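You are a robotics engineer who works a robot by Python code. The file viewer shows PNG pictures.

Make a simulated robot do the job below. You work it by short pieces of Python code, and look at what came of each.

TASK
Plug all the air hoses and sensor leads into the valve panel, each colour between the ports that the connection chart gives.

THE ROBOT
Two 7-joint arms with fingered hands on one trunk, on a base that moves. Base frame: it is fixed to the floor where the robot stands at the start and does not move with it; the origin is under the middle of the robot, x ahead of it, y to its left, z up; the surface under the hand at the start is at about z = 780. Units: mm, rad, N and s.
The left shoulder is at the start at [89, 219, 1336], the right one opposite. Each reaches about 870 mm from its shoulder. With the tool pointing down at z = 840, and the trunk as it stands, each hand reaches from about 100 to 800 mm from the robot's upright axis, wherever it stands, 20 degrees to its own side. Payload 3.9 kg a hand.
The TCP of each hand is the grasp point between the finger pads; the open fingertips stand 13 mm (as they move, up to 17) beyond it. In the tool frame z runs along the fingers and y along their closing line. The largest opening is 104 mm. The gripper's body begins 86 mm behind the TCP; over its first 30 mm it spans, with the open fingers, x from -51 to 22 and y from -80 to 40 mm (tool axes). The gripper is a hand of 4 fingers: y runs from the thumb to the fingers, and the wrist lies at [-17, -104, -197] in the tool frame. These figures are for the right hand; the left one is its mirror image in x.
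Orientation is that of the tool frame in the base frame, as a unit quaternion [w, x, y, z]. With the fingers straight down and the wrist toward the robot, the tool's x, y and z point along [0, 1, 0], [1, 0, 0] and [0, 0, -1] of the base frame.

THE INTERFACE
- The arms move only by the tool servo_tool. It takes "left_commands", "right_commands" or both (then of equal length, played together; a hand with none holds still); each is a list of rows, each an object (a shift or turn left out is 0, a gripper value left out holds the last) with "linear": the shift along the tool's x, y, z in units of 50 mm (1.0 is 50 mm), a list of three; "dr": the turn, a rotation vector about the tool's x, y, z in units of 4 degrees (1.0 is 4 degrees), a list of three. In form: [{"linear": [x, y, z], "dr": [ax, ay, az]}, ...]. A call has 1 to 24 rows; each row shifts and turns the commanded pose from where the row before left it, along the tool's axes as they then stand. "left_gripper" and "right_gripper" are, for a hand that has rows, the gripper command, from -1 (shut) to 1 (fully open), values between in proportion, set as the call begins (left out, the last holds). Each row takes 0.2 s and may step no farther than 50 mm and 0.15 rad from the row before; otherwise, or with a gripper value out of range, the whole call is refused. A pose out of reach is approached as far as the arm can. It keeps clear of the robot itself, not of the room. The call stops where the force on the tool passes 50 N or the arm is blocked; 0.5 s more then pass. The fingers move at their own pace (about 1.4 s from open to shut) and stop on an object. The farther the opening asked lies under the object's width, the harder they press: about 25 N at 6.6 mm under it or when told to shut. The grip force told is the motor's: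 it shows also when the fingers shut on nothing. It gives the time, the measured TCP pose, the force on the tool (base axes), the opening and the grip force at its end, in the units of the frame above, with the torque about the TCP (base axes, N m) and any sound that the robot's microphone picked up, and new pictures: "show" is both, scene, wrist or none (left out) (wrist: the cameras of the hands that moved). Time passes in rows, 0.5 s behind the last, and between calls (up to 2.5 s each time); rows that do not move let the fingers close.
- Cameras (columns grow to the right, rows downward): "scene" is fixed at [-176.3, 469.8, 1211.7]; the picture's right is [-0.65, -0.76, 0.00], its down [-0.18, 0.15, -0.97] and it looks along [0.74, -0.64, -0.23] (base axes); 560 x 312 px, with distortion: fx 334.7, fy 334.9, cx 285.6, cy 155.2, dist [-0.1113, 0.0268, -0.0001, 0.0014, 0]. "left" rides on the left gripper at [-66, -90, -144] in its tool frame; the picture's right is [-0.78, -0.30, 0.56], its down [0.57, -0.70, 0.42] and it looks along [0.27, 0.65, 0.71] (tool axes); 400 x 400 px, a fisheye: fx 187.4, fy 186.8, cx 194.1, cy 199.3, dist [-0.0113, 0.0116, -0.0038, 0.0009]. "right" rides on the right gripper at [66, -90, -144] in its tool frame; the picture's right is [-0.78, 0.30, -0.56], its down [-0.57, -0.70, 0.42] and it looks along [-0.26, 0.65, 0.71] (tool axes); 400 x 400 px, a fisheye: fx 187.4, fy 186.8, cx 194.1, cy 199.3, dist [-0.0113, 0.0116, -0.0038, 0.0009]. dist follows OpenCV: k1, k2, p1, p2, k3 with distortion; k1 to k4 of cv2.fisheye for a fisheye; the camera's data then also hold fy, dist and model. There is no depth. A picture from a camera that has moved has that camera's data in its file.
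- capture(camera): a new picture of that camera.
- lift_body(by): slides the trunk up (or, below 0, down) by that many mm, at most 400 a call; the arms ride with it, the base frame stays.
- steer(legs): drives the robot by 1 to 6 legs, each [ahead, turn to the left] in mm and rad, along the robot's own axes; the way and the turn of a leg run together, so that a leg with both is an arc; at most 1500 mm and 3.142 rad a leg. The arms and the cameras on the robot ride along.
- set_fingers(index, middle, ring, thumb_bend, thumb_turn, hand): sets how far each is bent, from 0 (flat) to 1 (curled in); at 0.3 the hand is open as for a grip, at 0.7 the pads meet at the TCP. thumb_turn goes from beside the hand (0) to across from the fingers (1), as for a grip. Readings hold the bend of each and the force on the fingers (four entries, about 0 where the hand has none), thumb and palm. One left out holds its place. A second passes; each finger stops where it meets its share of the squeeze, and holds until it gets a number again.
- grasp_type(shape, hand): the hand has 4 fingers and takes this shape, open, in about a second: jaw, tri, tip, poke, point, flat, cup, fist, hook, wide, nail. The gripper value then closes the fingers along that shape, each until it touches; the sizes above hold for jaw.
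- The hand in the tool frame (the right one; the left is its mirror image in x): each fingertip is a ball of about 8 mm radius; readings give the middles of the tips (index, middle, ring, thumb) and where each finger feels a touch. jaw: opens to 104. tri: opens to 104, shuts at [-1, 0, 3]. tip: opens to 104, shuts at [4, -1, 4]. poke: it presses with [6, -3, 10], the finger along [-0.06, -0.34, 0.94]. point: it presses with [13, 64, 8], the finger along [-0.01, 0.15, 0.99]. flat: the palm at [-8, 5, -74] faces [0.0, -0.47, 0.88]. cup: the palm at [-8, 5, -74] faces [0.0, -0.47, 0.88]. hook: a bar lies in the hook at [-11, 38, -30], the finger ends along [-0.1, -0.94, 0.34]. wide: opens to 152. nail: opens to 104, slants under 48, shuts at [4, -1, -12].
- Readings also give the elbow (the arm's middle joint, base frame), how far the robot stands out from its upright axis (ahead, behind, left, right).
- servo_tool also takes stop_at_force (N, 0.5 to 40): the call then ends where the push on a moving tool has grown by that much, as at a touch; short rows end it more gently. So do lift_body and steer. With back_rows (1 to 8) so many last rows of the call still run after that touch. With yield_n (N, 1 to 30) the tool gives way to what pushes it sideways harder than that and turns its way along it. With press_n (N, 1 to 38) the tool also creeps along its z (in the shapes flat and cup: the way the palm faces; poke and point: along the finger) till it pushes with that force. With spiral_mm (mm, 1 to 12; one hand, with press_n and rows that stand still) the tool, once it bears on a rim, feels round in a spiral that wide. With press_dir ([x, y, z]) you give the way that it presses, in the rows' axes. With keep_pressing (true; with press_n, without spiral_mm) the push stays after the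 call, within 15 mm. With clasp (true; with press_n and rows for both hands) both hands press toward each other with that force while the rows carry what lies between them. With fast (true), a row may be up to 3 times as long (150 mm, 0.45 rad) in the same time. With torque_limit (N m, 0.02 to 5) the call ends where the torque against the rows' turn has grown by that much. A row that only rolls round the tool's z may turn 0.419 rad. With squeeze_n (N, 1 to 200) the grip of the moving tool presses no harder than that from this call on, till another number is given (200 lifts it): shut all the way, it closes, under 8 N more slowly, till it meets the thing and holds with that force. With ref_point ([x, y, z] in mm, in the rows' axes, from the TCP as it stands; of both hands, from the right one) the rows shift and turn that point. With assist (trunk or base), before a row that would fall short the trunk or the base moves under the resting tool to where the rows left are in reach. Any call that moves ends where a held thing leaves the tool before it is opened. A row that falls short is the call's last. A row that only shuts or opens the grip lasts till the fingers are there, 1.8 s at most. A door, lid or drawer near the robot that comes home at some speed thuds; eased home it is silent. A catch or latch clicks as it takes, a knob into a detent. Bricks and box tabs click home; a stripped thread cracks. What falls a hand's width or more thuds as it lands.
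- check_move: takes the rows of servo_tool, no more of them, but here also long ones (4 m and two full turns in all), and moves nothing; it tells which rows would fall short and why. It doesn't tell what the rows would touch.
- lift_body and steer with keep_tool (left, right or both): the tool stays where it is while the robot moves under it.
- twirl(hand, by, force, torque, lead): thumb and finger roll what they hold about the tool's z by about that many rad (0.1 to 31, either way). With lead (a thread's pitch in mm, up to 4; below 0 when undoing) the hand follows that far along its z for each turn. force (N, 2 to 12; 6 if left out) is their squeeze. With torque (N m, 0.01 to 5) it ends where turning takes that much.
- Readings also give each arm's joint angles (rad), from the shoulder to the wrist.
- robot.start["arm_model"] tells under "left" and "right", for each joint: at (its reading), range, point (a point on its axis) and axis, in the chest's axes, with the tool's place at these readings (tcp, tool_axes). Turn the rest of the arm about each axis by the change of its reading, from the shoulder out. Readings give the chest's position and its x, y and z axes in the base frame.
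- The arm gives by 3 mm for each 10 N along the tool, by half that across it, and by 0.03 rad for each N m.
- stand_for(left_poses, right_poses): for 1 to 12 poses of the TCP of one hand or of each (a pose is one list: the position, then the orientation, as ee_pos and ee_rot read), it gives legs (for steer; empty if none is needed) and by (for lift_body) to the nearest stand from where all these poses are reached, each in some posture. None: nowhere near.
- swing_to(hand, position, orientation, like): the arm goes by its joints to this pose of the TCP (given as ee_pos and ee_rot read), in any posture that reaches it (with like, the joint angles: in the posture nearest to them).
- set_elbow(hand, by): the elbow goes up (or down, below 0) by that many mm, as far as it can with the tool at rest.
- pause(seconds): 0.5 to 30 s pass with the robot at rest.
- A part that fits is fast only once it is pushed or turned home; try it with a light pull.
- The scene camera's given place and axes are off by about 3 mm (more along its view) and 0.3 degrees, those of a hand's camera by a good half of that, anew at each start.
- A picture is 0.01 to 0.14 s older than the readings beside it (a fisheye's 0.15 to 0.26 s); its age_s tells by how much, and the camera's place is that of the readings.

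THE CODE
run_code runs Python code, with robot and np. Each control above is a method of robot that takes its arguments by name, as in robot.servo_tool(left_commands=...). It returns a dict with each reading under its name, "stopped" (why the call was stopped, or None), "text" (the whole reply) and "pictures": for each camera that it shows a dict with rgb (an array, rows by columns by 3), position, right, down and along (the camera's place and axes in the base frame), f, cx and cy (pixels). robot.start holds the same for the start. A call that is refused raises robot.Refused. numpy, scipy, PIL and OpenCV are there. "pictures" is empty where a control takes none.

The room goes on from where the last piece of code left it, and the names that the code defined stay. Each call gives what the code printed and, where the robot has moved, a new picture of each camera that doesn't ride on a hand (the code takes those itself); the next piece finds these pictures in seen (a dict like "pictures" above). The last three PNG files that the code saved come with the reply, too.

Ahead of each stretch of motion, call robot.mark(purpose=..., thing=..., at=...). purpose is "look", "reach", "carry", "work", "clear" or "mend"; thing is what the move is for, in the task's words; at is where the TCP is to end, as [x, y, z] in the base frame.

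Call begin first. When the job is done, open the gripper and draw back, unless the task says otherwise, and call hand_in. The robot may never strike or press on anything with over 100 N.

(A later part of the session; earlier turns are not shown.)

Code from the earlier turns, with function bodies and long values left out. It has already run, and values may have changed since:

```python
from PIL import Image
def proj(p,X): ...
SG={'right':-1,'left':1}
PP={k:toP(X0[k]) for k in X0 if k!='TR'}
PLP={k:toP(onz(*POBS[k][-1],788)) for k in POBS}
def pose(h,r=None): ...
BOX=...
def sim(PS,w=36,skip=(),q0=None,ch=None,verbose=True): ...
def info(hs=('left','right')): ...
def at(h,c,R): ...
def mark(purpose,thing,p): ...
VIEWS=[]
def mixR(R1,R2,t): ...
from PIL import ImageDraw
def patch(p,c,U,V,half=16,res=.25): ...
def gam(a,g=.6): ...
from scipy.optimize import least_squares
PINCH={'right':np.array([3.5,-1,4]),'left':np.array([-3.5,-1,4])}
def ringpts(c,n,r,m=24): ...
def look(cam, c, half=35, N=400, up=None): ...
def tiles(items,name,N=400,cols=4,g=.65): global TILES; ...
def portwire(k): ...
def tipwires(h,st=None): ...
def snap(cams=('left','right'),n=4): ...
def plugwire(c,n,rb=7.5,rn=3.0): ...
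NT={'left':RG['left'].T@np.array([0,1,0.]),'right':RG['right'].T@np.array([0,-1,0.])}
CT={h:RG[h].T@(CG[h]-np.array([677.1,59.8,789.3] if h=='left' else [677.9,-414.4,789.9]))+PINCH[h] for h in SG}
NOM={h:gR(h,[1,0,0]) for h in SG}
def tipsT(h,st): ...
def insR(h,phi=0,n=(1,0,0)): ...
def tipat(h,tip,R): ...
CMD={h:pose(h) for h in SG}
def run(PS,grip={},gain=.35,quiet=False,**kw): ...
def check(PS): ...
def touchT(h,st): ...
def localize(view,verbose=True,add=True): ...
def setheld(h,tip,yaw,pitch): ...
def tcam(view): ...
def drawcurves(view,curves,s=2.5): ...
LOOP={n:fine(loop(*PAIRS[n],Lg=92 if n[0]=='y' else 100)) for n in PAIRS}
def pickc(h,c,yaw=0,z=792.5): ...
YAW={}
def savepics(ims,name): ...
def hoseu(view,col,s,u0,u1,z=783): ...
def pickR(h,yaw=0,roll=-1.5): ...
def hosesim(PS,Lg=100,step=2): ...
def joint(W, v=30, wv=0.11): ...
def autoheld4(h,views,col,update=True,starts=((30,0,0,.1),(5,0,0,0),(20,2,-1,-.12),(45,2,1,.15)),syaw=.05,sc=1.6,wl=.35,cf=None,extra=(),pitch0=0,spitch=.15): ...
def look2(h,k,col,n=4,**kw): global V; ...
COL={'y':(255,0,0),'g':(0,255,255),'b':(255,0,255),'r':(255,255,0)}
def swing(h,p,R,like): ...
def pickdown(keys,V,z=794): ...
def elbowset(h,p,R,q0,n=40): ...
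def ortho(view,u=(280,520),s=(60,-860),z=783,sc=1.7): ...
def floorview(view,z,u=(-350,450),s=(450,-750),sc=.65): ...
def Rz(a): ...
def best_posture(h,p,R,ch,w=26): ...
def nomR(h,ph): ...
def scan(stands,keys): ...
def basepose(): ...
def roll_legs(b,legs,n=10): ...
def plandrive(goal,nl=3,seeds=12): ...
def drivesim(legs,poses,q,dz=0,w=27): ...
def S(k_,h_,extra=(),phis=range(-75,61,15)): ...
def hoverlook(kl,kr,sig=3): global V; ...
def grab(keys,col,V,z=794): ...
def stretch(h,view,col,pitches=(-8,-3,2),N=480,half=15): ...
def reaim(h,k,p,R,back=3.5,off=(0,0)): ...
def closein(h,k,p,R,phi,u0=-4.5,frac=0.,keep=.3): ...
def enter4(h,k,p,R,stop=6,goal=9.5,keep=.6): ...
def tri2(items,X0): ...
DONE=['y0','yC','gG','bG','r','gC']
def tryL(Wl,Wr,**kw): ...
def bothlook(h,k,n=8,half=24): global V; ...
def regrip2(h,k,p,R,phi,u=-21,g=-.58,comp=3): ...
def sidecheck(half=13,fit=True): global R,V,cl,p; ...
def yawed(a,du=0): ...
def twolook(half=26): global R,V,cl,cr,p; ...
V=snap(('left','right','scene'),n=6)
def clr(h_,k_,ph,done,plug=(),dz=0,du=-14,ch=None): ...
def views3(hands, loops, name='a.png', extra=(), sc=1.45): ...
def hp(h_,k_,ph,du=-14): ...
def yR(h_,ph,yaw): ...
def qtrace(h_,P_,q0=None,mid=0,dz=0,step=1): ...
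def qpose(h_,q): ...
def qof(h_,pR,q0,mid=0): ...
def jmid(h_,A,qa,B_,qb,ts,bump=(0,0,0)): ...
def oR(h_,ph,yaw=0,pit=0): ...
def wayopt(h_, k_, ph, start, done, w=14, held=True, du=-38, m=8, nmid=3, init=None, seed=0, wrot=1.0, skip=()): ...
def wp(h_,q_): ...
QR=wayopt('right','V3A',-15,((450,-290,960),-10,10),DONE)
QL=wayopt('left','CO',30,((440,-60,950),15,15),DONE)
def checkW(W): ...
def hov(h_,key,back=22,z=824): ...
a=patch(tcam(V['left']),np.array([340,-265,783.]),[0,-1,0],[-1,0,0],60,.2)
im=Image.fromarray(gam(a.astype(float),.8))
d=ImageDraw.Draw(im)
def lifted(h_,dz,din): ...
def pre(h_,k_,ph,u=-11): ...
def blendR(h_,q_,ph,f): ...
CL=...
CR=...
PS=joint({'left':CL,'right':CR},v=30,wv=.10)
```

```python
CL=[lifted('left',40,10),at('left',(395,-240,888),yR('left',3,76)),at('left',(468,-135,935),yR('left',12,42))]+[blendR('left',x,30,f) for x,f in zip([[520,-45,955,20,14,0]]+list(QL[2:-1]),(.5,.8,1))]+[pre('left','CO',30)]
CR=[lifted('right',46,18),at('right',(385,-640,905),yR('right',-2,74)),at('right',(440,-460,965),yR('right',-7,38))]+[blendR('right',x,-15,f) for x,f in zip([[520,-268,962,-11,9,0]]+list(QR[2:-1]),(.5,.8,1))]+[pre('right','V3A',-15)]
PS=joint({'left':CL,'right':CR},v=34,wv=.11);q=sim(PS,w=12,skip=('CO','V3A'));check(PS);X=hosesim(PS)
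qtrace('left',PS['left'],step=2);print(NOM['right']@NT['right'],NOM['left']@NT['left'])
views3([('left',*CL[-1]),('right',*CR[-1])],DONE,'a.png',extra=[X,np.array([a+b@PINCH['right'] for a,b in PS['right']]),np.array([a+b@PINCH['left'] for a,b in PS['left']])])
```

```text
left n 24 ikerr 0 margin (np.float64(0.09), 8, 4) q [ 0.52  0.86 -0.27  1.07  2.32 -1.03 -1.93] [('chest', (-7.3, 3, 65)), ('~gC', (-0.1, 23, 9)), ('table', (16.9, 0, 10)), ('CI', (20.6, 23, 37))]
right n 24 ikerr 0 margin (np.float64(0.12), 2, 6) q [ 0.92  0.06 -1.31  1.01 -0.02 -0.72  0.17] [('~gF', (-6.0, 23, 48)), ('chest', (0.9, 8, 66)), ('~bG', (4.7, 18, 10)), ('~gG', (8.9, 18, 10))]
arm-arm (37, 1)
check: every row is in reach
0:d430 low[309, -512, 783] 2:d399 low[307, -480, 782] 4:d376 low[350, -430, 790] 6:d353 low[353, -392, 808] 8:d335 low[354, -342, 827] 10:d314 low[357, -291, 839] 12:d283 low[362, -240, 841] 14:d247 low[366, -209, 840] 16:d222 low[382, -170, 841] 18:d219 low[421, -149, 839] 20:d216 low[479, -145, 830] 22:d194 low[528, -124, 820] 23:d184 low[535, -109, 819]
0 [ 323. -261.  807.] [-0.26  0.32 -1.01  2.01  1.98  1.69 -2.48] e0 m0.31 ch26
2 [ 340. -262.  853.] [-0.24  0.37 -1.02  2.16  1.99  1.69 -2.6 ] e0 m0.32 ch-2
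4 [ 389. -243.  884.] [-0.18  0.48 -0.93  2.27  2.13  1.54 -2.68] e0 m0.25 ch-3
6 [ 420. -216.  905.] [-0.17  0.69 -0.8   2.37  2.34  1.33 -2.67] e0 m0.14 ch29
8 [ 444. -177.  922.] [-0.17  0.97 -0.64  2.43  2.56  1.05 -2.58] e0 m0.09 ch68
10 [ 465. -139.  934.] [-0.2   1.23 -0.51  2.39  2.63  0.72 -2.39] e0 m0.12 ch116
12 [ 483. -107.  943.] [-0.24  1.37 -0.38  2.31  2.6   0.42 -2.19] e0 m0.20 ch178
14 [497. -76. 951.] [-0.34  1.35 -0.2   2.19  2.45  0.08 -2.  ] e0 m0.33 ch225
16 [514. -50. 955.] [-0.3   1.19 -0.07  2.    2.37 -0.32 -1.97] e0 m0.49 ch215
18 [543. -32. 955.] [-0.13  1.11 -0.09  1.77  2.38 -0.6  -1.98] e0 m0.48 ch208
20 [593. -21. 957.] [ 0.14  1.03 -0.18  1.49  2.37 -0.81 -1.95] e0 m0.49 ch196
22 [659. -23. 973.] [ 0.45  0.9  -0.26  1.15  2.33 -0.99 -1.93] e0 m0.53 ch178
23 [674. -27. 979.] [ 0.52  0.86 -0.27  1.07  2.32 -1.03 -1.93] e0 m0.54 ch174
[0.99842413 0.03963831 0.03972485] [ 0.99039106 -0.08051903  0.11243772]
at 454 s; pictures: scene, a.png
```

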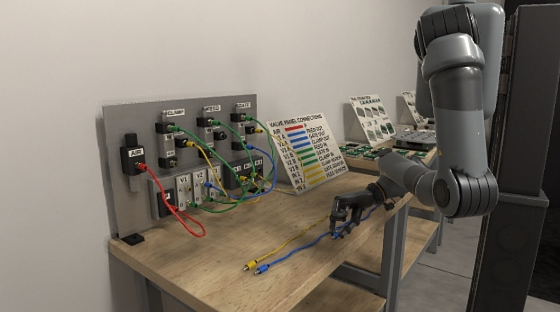

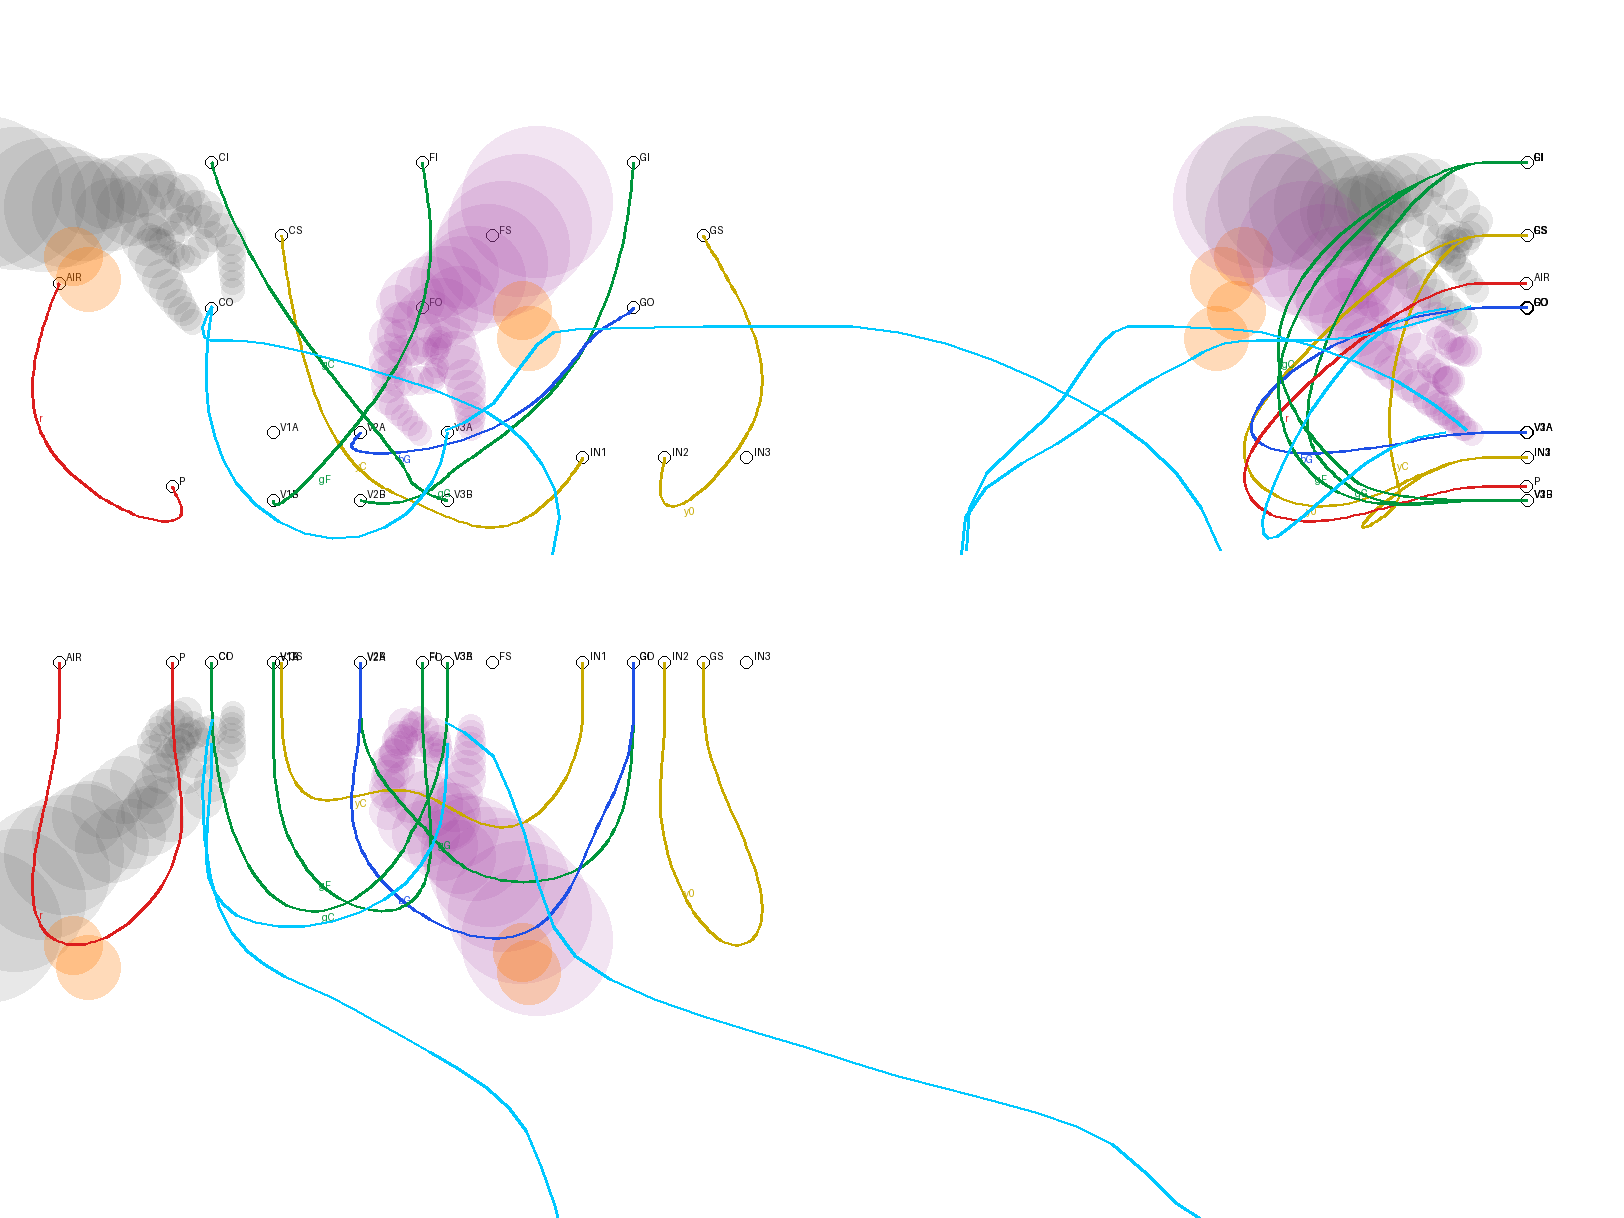

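```python
CL=[lifted('left',52,9),at('left',(385,-245,892),yR('left',3,79)),at('left',(465,-140,935),yR('left',12,44)),blendR('left',[505,-55,955,20,16,0],30,.5)]
CR=[lifted('right',66,22),at('right',(365,-655,920),yR('right',-2,77)),at('right',(430,-465,968),yR('right',-7,39)),blendR('right',[495,-280,965,-11,10,0],-15,.5)]
PS=joint({'left':CL,'right':CR},v=32,wv=.10);q=sim(PS,w=12);t=check(PS);X=hosesim(PS,step=1)
if 'every row' in t:
    mark('carry','blue hose to V3A and CLAMP OUT',pre('right','V3A',-15)[0])
    r=run(PS);info()
    V=snap(('left','right','scene'),n=5)
    for c in ('left','right'): localize(V[c],add=False)
    ws=[autoheld4(hh,[V[hh]],'B')[0] for hh in ('left','right')];savepics([w.pic(300) for w in ws],'b.png')
    C=[(LOOP[n][::2],COL[n[0]]) for n in DONE]
    Image.fromarray(np.hstack([np.array(drawcurves(V[c],C,2)) for c in ('left','right')])).save('c.png')
```

```text
left n 19 ikerr 0 margin (np.float64(0.08), 9, 4) q [-0.35  1.18 -0.04  2.02  2.38 -0.33 -1.98] [('chest', (-11.4, 3, 65)), ('table', (15.0, 0, 10)), ('~gC', (25.1, 17, 0)), ('~gF', (51.0, 13, 0))]
right n 19 ikerr 0 margin (np.float64(0.08), 3, 6) q [ 0.6   0.37 -1.35  1.94 -0.32 -1.35  0.28] [('chest', (-13.3, 8, 66)), ('table', (19.2, 0, 10)), ('~bG', (46.6, 18, 0)), ('~gG', (63.2, 18, 0))]
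arm-arm (36, 2)
check: every row is in reach
0:d433 low[314, -513, 783] 1:d419 low[309, -491, 782] 2:d406 low[316, -467, 782] 3:d396 low[328, -457, 790] 4:d387 low[341, -444, 803] 5:d377 low[346, -428, 810] 6:d366 low[347, -410, 816] 7:d357 low[348, -389, 823] 8:d347 low[349, -367, 829] 9:d337 low[350, -343, 834] 10:d326 low[351, -319, 838] 11:d314 low[353, -296, 840] 12:d301 low[355, -274, 841] 13:d288 low[358, -252, 842] 14:d274 low[361, -229, 843] 15:d259 low[360, -227, 844] 16:d244 low[364, -206, 844] 17:d229 low[368, -185, 843] 18:d221 low[370, -174, 843] 18:d221 low[370, -174, 843]
left end err [ 0.2  1.3 -0.7] [ 0.09 -0.04 -0.17]
right end err [-2.7 -0.4  0.4] [-0.43 -0.19  0.1 ]
left pinch [505.2 -53.7 954.3] F [-0.4  0.2 -0.9] w 10.6 gf 11.1 tips [-7.9, 9.3, 3.0] [2.1, -14.3, 2.2] ff [15.6, 0.0, 0.0, 0.0, 15.7, 0.1] q [-0.35  1.15 -0.02  2.03  2.3  -0.35 -1.92]
right pinch [ 492.3 -280.5  965.4] F [-0.1 -0.2 -0.3] w 7.9 gf 11.5 tips [7.4, 10.1, 3.3] [-1.3, -13.3, 1.8] ff [19.9, 0.0, 0.0, 0.1, 20.0, 0.0] q [ 0.38  0.26 -1.21  1.92 -0.45 -1.3   0.06]
loc v285 [ 0.11 -0.13  0.62 -0.02 -0.12 -0.02] {'V1A': [0.3, -1.5]} rms 0.4
loc v286 [0. 0. 0. 0. 0. 0.] {} rms 0.0
left [285] c [ 3.5  1.  -2.1] yaw -5.2 pitch 7.9 roll 43 tip [29.2 -1.3  1.5] cost 111 | touch [[-1.2, -6.6, -0.3], [-0.7, 7.2, 1.9]] | alt [(113, [29.8, -1.2, 1.1]), (253, [27.7, 2.3, -1.0]), (254, [28.9, 2.2, -0.7])]
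right [286] c [ 0.1 -0.1 -1.4] yaw -1.0 pitch 9.0 roll 23 tip [25.7 -0.6  2.7] cost 106 | touch [[-0.2, 6.9, 0.0], [0.3, -7.8, 1.6]] | alt [(109, [26.2, -1.0, 0.5]), (154, [25.8, -1.0, 3.9]), (190, [28.6, 1.8, -3.0])]
at 462 s; pictures: scene, b.png, c.png
```

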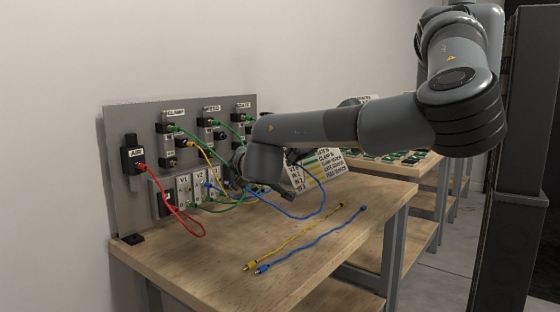

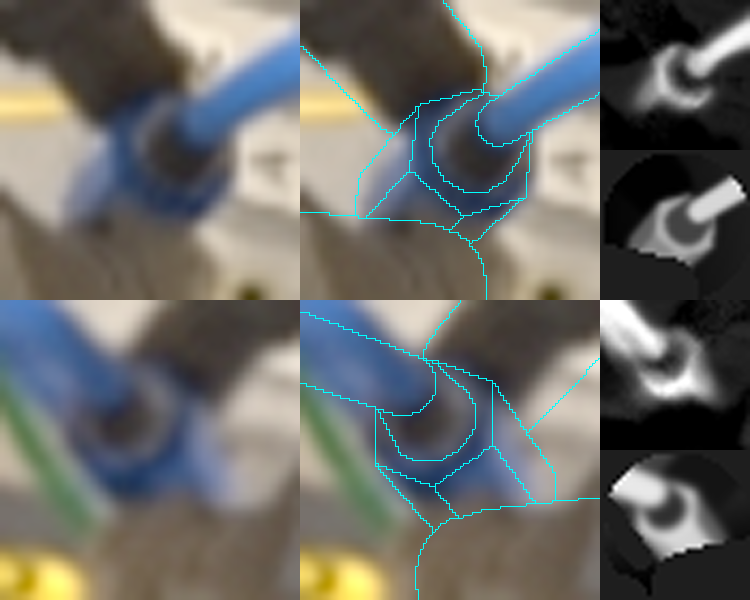

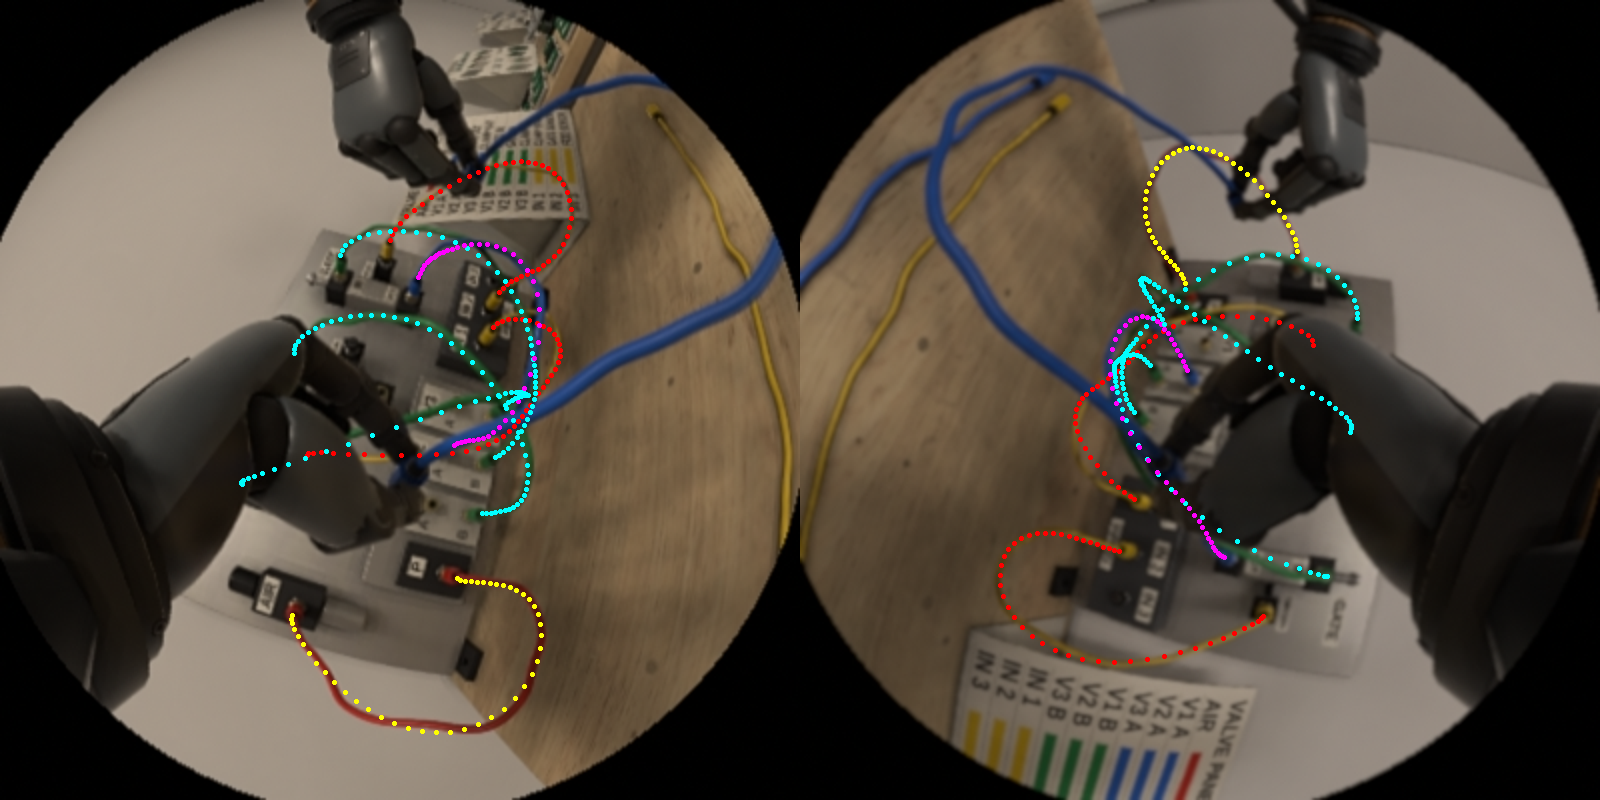

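```python
def crossviews(half=28,N=450):
    its=[]
    for hh,o in (('left','right'),('right','left')):
        p_,R_=V[hh].get('true',V[hh]['tool']);c,n=p_+R_@CT[hh],R_@NT[hh];cam=tcam(V[o])
        W_=plugwire(c,n,7,3.8)[:2]+[ringpts(c+25*n,n,3.8,12)]+[ringpts(p_+R_@t,c-cam['position'],8,20) for t in tipsT(hh,V[hh]['st'])]
        its+=[(cam,c+4*n,half,[],hh),(cam,c+4*n,half,W_,hh)];print(hh,(cam['position']-c).round())
    tiles(its,'a.png',N=N,cols=2)
crossviews(N=520)
```

```text
left [-188. -259.   65.]
right [-166.  260.   12.]
at 462 s; pictures: a.png
```

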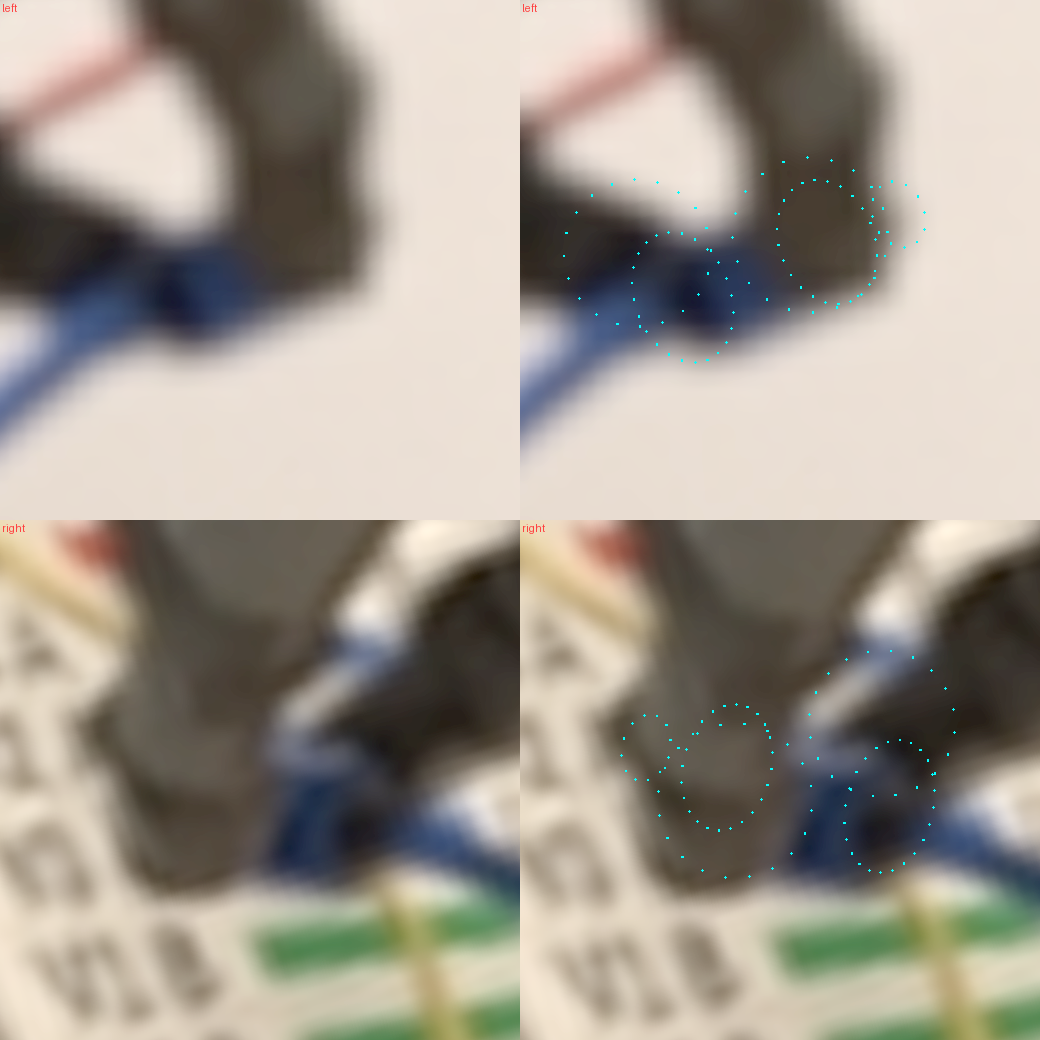

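```python
setheld('right',[28,-.3,3.2],0,10.5);setheld('left',[28.3,-1.1,1.2],-4,6.5)
CL=[blendR('left',x,30,f) for x,f in zip([[565,-25,957,24,7,0],[626,-20,966,28,2,0]],(.8,1))]+[pre('left','CO',30)]
CR=[blendR('right',x,-14,f*.75) for x,f in zip([[570,-243,952,-11,4,0],[635,-217,917,-12,1,0]],(.8,1))]+[tipat('right',PP['V3A']-[11,0,0],mixR(nomR('right',-13),insR('right',-13),.75))]
PS=joint({'left':CL,'right':CR},v=20,wv=.08);q=sim(PS,w=12,skip=('CO','V3A'));t=check(PS)
if 'every row' in t:
    r=run(PS,stop_at_force=None) if False else run(PS);info()
    h,k,phi,COLH='right','V3A',-13,'B'
    p,R=look2(h,k,'B',pitch0=.15)
    Image.fromarray(np.hstack([np.array(Image.fromarray(gam(V[c]['rgb'].astype(float),.8)).resize((800,800),Image.LANCZOS)) for c in ('left','right')])).save('c.png')
```

```text
left n 12 ikerr 0 margin (np.float64(0.52), 0, 4) q [ 0.51  0.84 -0.23  1.06  2.28 -1.06 -1.92] [('~gC', (1.0, 11, 9)), ('CI', (20.7, 11, 37)), ('~yC', (26.1, 11, 5)), ('CS', (28.6, 11, 4))]
right n 12 ikerr 0 margin (np.float64(0.4), 11, 2) q [ 0.82 -0.   -1.06  1.01  0.07 -0.72 -0.13] [('~gF', (-3.2, 8, 44)), ('~bG', (9.6, 3, 10)), ('~gG', (12.2, 4, 10)), ('V2A', (24.1, 11, 3))]
arm-arm (102, 11)
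check: every row is in reach
left end err [-1.2 -1.5 -0.4] [0.26 0.17 0.1 ]
right end err [ 2.6  1.6 -1.1] [0.28 0.09 0.13]
left pinch [672.7 -27.3 979.3] F [-0.4 -0.4  0.6] w 12.7 gf 11.2 tips [-8.4, 10.1, 3.9] [0.3, -14.9, 1.7] ff [9.8, 0.1, 0.1, 0.1, 10.2, 0.0] q [ 0.51  0.83 -0.21  1.07  2.24 -1.06 -1.91]
right pinch [ 676.6 -186.4  890.9] F [-0.1 -0.2  0.5] w 6.9 gf 11.8 tips [8.0, 9.3, 3.5] [-3.7, -12.7, 1.5] ff [11.5, 0.1, 0.0, 0.0, 11.6, 0.0] q [ 0.85  0.01 -1.1   0.99  0.09 -0.69 -0.09]
loc v289 [ 0.53 -0.49  0.35  0.08  0.02 -0.09] {'CO': [1.9, -0.6]} rms 0.4
right [289] c [ 0.9 -1.5 -2.6] yaw 2.7 pitch 10.6 roll 25 tip [26.5 -0.3  2.2] cost 81 | touch [[0.7, 6.8, 0.2], [2.2, -7.9, 2.4]] | alt [(81, [25.9, -0.2, 1.0]), (83, [26.0, -0.8, 1.5]), (85, [26.2, -0.5, -0.2])]
tip-port [-9.5  1.  -1.6] [0.998 0.056 0.034]
at 470 s; pictures: scene, a.png, c.png
```

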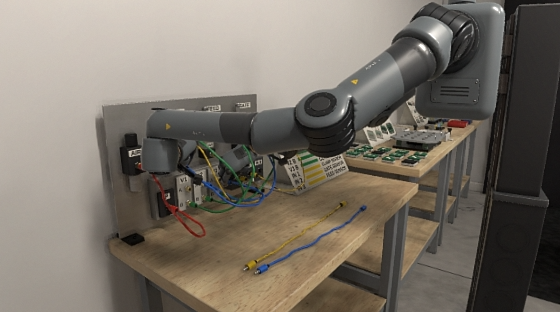

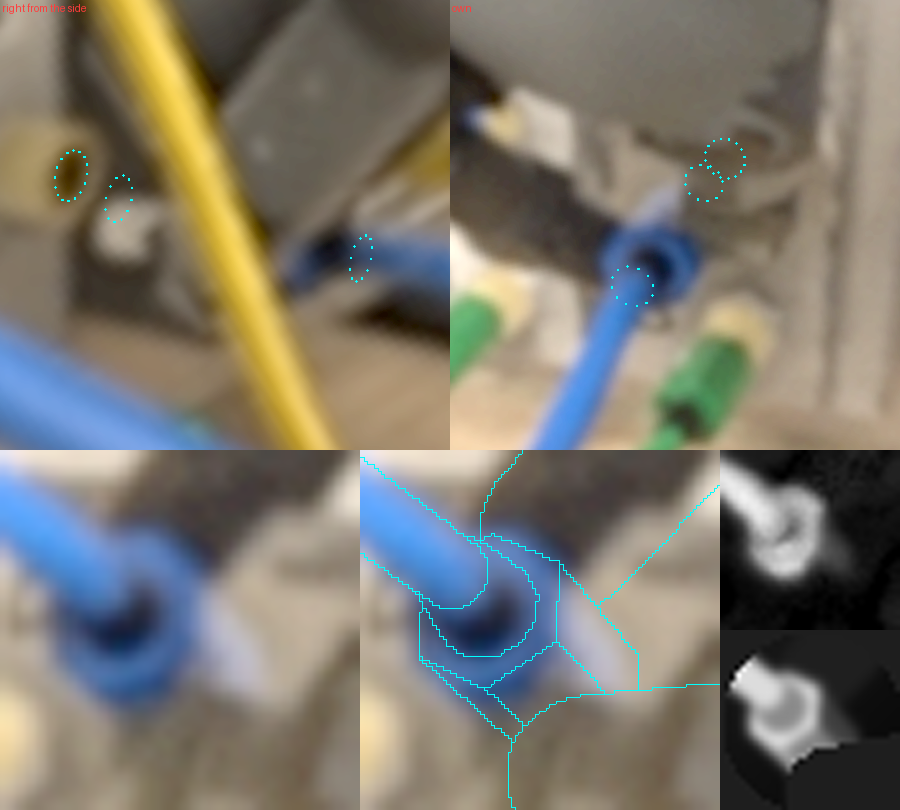

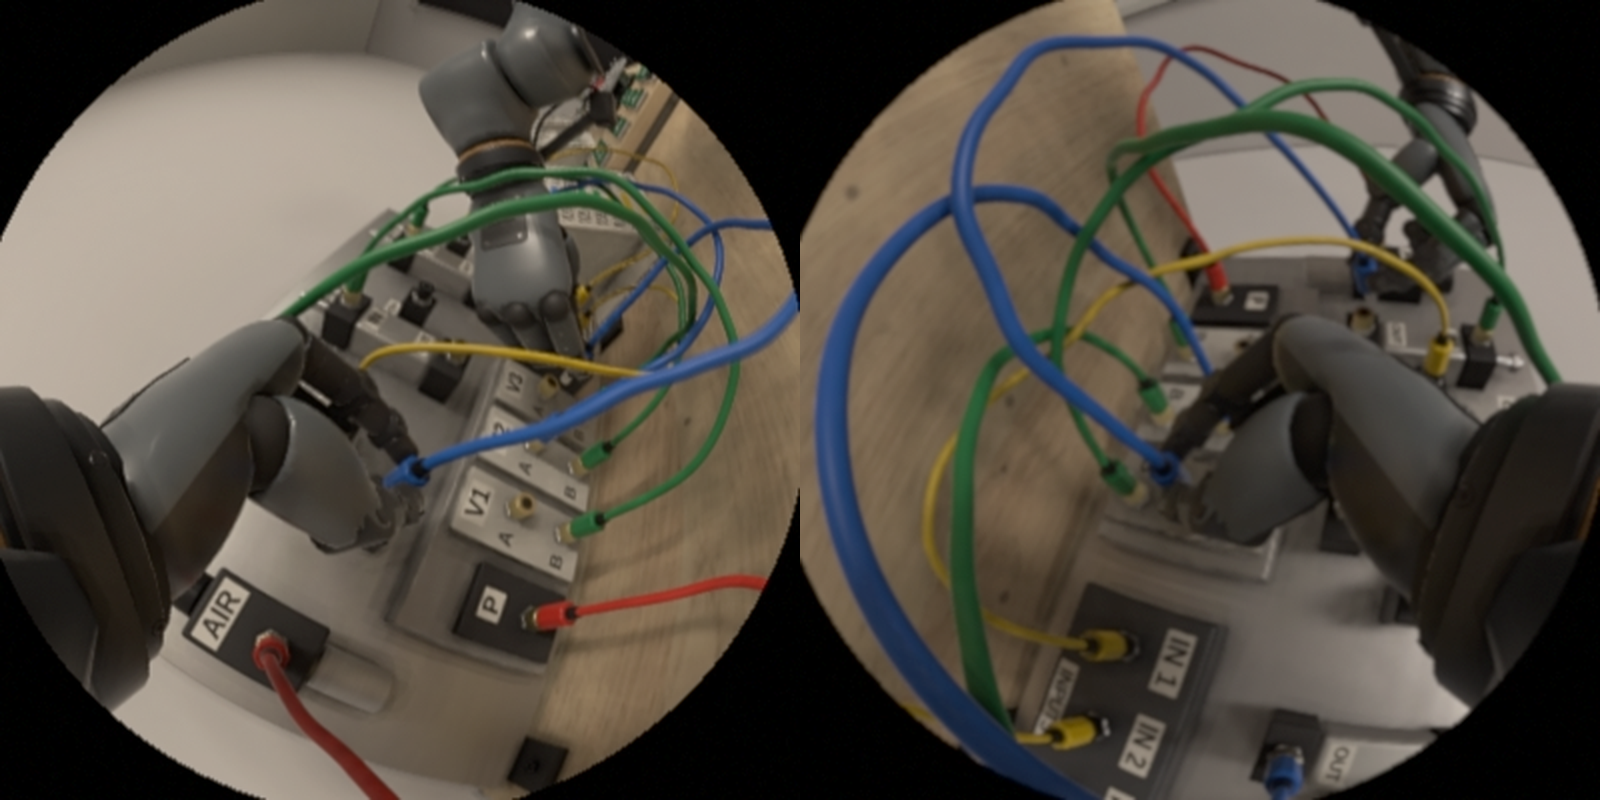

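```python
V=snap(('left','right','scene'),n=10)
for c in ('left','right'): localize(V[c],add=False)
w=autoheld4('left',[V['left']],'B',pitch0=.1)[0];savepics([w.pic(300)],'b.png')
def crossports(ks,half=30,N=520,name='a.png'):
    its=[]
    for hh,kk in ks.items():
        o='left' if hh=='right' else 'right'
        p_,R_=V[hh].get('true',V[hh]['tool']);c,n=p_+R_@CT[hh],R_@NT[hh];cam=tcam(V[o])
        W_=plugwire(c,n,7,3.8)[:2]+[ringpts(c+25*n,n,3.8,12)]+portwire(kk)
        its+=[(cam,c+12*n,half,[],hh),(cam,c+12*n,half,W_,hh)];print(hh,'cam at',(cam['position']-PP[kk]).round(),'tip-port',(c+26*n-PP[kk]).round(1),n.round(3))
    tiles(its,name,N=N,cols=2)
crossports({'right':'V3A','left':'CO'},N=600)
```

```text
loc v290 [ 0.37 -0.03  1.05 -0.03 -0.06 -0.  ] {'V1A': [-0.3, -1.8], 'V3A': [-0.4, -1.3]} rms 0.4
loc v291 [ 0.57 -0.52  0.3   0.08  0.03 -0.09] {'CO': [2.1, -0.5]} rms 0.4
left [290] c [ 0.9  1.8 -3.2] yaw -1.2 pitch 9.3 roll 33 tip [26.6  1.2  1. ] cost 189 | touch [[-0.8, -6.0, -0.0], [-0.3, 8.6, 0.6]] | alt [(196, [27.8, 1.8, 1.1]), (196, [27.9, 1.5, 2.9]), (198, [27.8, 2.1, 1.2])]
right cam at [-202.  244.  105.] tip-port [-9.5  1.  -1.6] [0.998 0.056 0.034]
left cam at [-195. -221.  -14.] tip-port [-13.8   0.5  -0.5] [0.998 0.068 0.017]
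at 480 s; pictures: b.png, a.png
```

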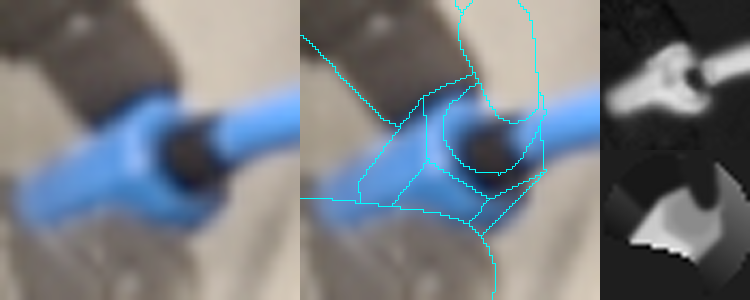

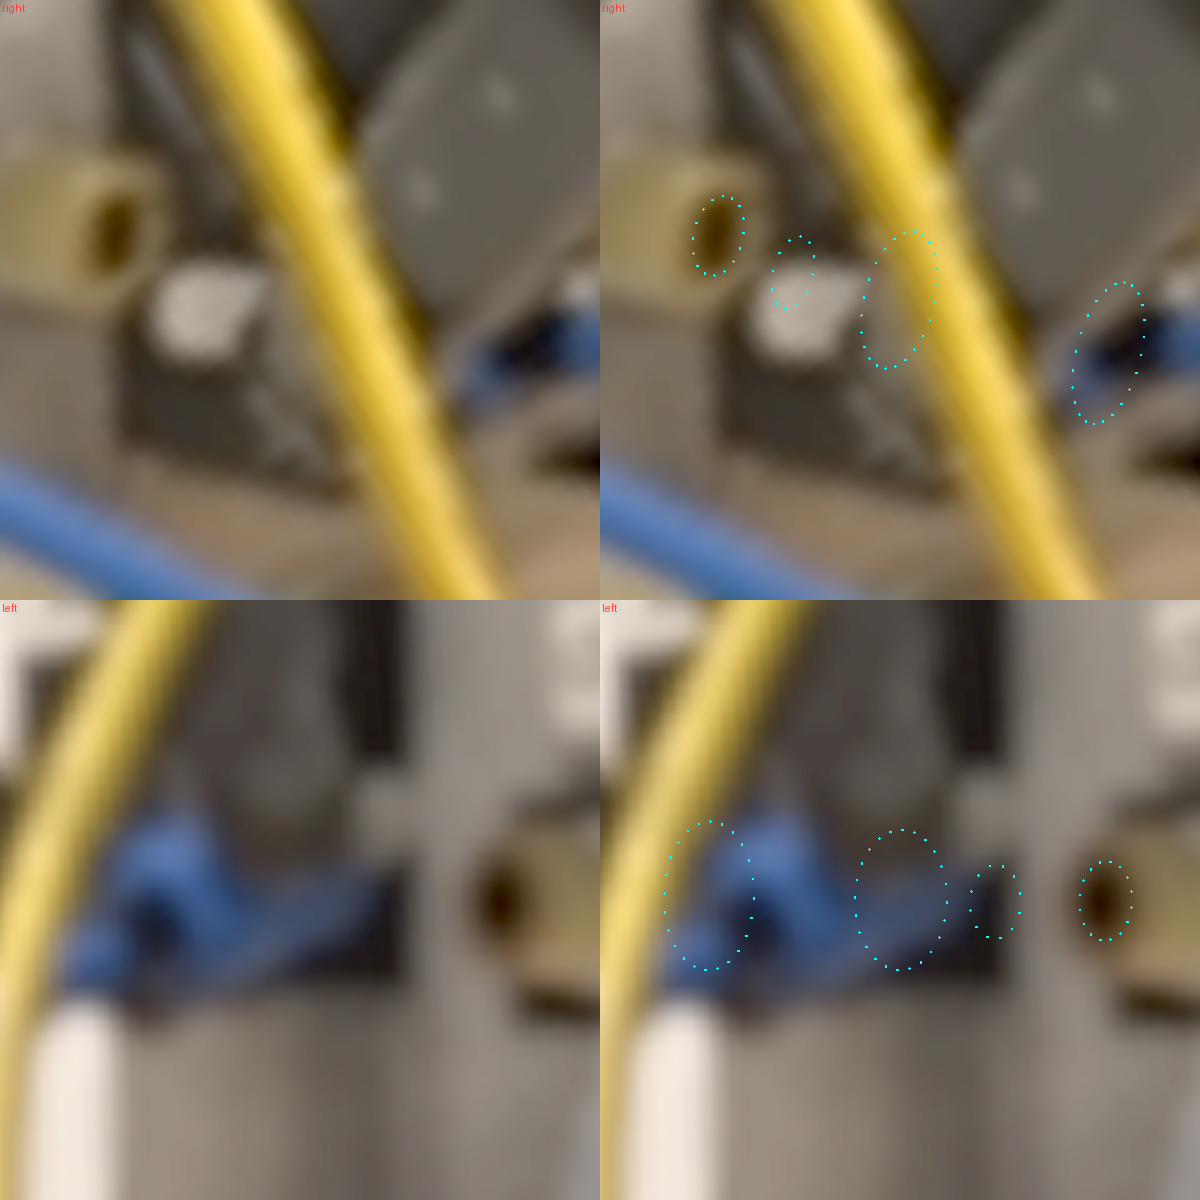

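```python
print(BOX)
cl=tcam(V['left']);cr=tcam(V['right']);cs=tcam(V['scene'])
def heldwire(hh):
    p_,R_=V[hh].get('true',V[hh]['tool']);c,n=p_+R_@CT[hh],R_@NT[hh];return plugwire(c,n,7,3.8)[:2]+[ringpts(c+25*n,n,3.8,12)]
k='V3A'
tiles([(tcam(VIEWS[285]),PP[k]-[8,0,0],60,portwire(k),'earlier'),(cl,PP[k]-[8,0,0],60,portwire(k),'now'),(cr,PP[k]-[30,0,0],22,[],'own'),(cr,PP[k]-[30,0,0],22,heldwire('right'),'own'),(cl,PP['CO']-[35,0,0],22,[],'own L'),(cl,PP['CO']-[35,0,0],22,heldwire('left'),'own L')],'a.png',N=520,cols=2)
```

```text
{'table': [285, 800, -880, 150, 740, 780], 'plate': [767, 777, -437, 115, 780, 1152], 'wall': [830, 900, -2000, 1000, 0, 2500], 'air': [728, 770, 45, 95, 925, 1062], 'mani': [728, 770, -222, 25, 820, 935], 'inblk': [729, 770, -427, -253, 845, 925], 'footR': [725, 770, -425, -385, 780, 790], 'footL': [725, 770, 70, 110, 780, 790], 'Ccyl': [727, 770, np.float64(-50.6333105707201), np.float64(-12.633310570720095), 962, 1125], 'Csens': [728, 770, np.float64(-94.6333105707201), np.float64(-66.6333105707201), 1016, 1044], 'Fcyl': [727, 770, np.float64(-192.56549437703163), np.float64(-154.56549437703163), 962, 1125], 'Fsens': [728, 770, np.float64(-236.56549437703163), np.float64(-208.56549437703163), 1016, 1044], 'Gcyl': [727, 770, np.float64(-337.13967455409653), np.float64(-299.13967455409653), 962, 1125], 'Gsens': [728, 770, np.float64(-381.13967455409653), np.float64(-353.13967455409653), 1016, 1044]}
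at 480 s; pictures: a.png
```

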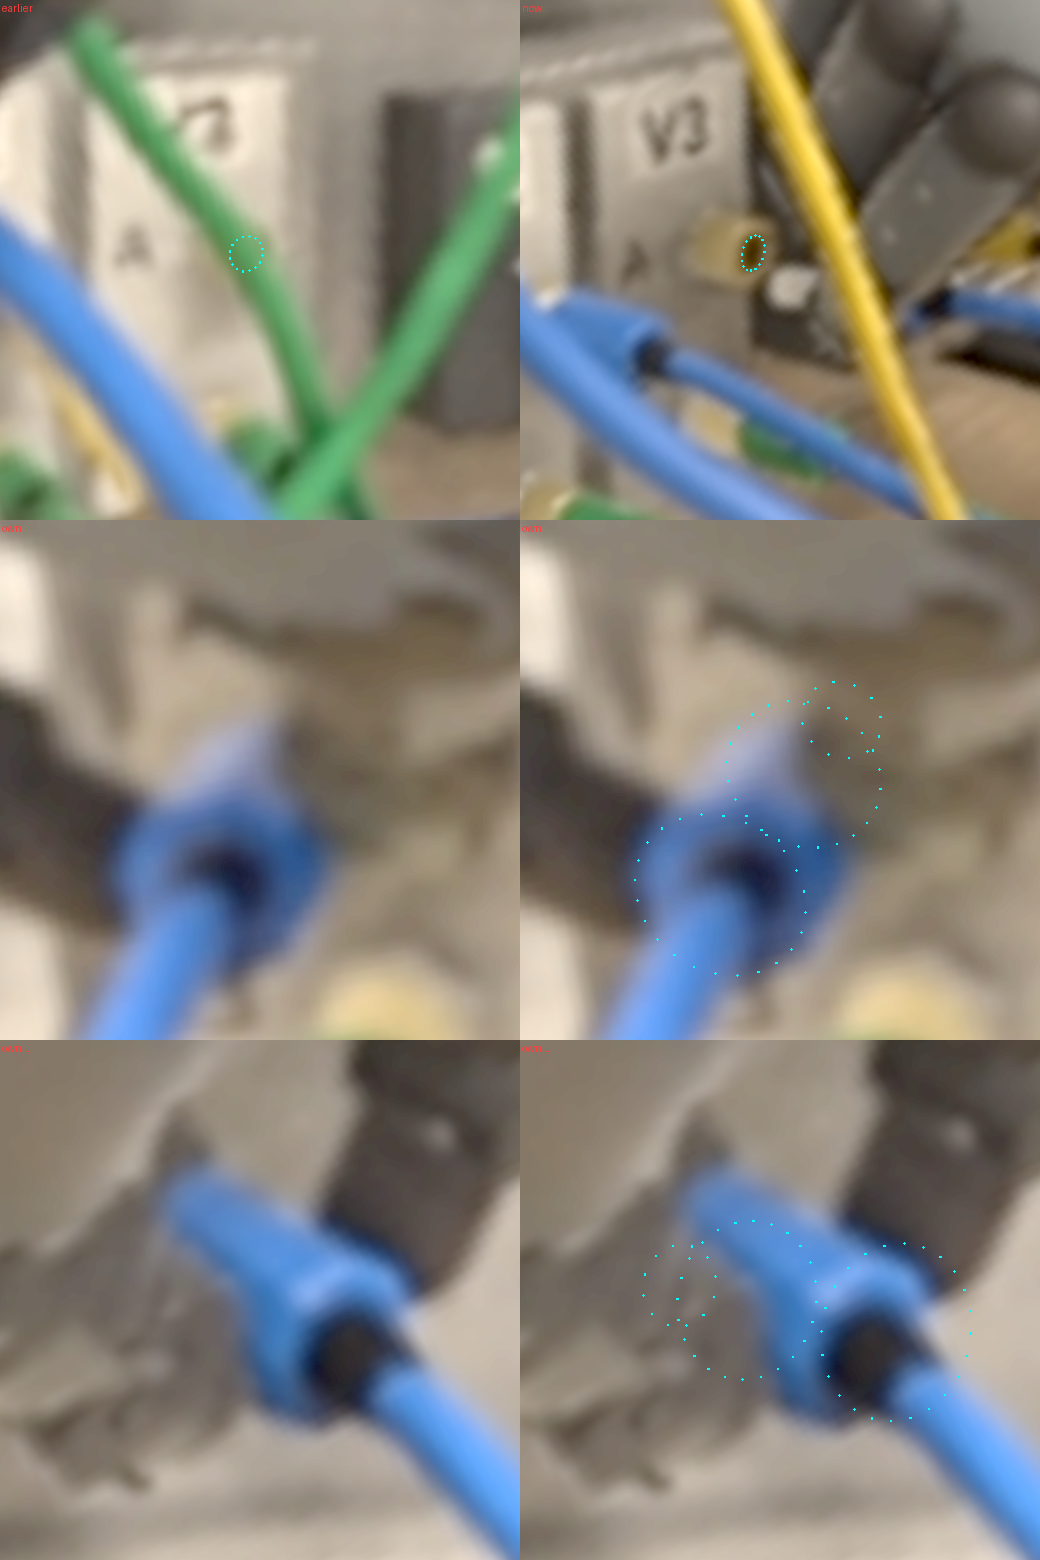

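```python
def tl(cam,c,half,N):
    a,pr_,bk_=look(cam,c,half,N);return (cam,bk_)
def fitpts(hh,obs,syaw=.12,spit=.4,update=True,L={'tip':24.7,'front':11.7,'rear':-11.7,'boot':-15.5,'root':-19.2}):
    # obs: (tile,(x,y),name,sigma_mm)
    p_,R_=V[hh].get('true',V[hh]['tool']);Q=NOM[hh];t=touchT(hh,V[hh]['st'])
    def cn(x):
        n=np.array([1,x[3],x[4]]);n/=np.linalg.norm(n);return Q.T@x[:3]+PINCH[hh],Q.T@n
    def f(x):
        c,n=cn(x);res=[]
        for (cam,bk_),xy,nm,sg in obs:
            X=p_+R_@(c+L[nm]*n);D=np.linalg.norm(X-cam['position']);res.append((proj(cam,X)[0]-bk_(np.array(xy,float)))*D/cam['f']/sg)
        m=t.mean(0)-c;m=Q@(m-(m@n)*n)
        return np.r_[np.concatenate(res),x[3]/syaw,(x[4]-.1)/spit,(x[0]-2.5)/3,m[1]/1.,(m[2]-2.5)/2]
    s_=least_squares(f,[2,0,-1.5,0,.1]);c,n=cn(s_.x);tip=c+24.7*n
    print(hh,'c',s_.x[:3].round(1),'yaw %.1f pitch %.1f'%tuple(np.degrees(np.arctan(s_.x[3:]))),'tip in hand',(Q@(tip-PINCH[hh])).round(1),'res',s_.fun.round(1))
    if update: NT[hh]=n;CT[hh]=tip-26*n
def cen(hh,d=12): p_,R_=V[hh].get('true',V[hh]['tool']);return p_+R_@(CT[hh]+d*NT[hh])
Ts=tl(cl,cen('right'),30,600);To=tl(cr,PP['V3A']-[30,0,0],22,520)
Ts2=tl(cr,cen('left'),30,600);To2=tl(cl,PP['CO']-[35,0,0],22,520)
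fitpts('right',[(Ts,(180,310),'tip',.6),(Ts,(530,350),'boot',.8),(To,(222,352),'rear',.4),(To,(208,378),'root',.7),(To,(292,268),'front',1.5)])
fitpts('left',[(Ts2,(395,215),'tip',1.2),(Ts2,(178,310),'rear',.7),(Ts2,(125,345),'root',.8),(To2,(335,295),'rear',.5),(To2,(395,350),'root',.5),(To2,(205,215),'front',1.5)])
crossports({'right':'V3A','left':'CO'},N=500)
tiles([(cr,PP[k]-[30,0,0],22,heldwire('right'),'own'),(cl,PP['CO']-[35,0,0],22,heldwire('left'),'own L')],'b.png',N=520,cols=2)
```

```text
right c [ 3.1 -1.8 -3. ] yaw 7.0 pitch 3.3 tip in hand [27.6  1.2 -1.6] res [-0.3  0.3 -1.3 -0.6 -0.3 -0.1 -0.4 -1.3 -0.2 -0.3  1.  -0.1  0.2  1.4  0.9]
left c [ 6.8  1.1 -0.3] yaw -4.2 pitch 29.0 tip in hand [28.3 -0.4 11.7] res [ 0.3  0.6 -0.8 -0.5  0.7 -0.2  1.4  0.1 -0.9 -0.6 -1.9  0.7 -0.6  1.1  1.4 -0.2  0.5]
right cam at [-202.  244.  105.] tip-port [-8.9  1.6 -5.8] [ 0.989  0.102 -0.106]
left cam at [-195. -221.  -14.] tip-port [-10.7   4.4   9.3] [0.924 0.19  0.331]
at 480 s; pictures: a.png, b.png
```

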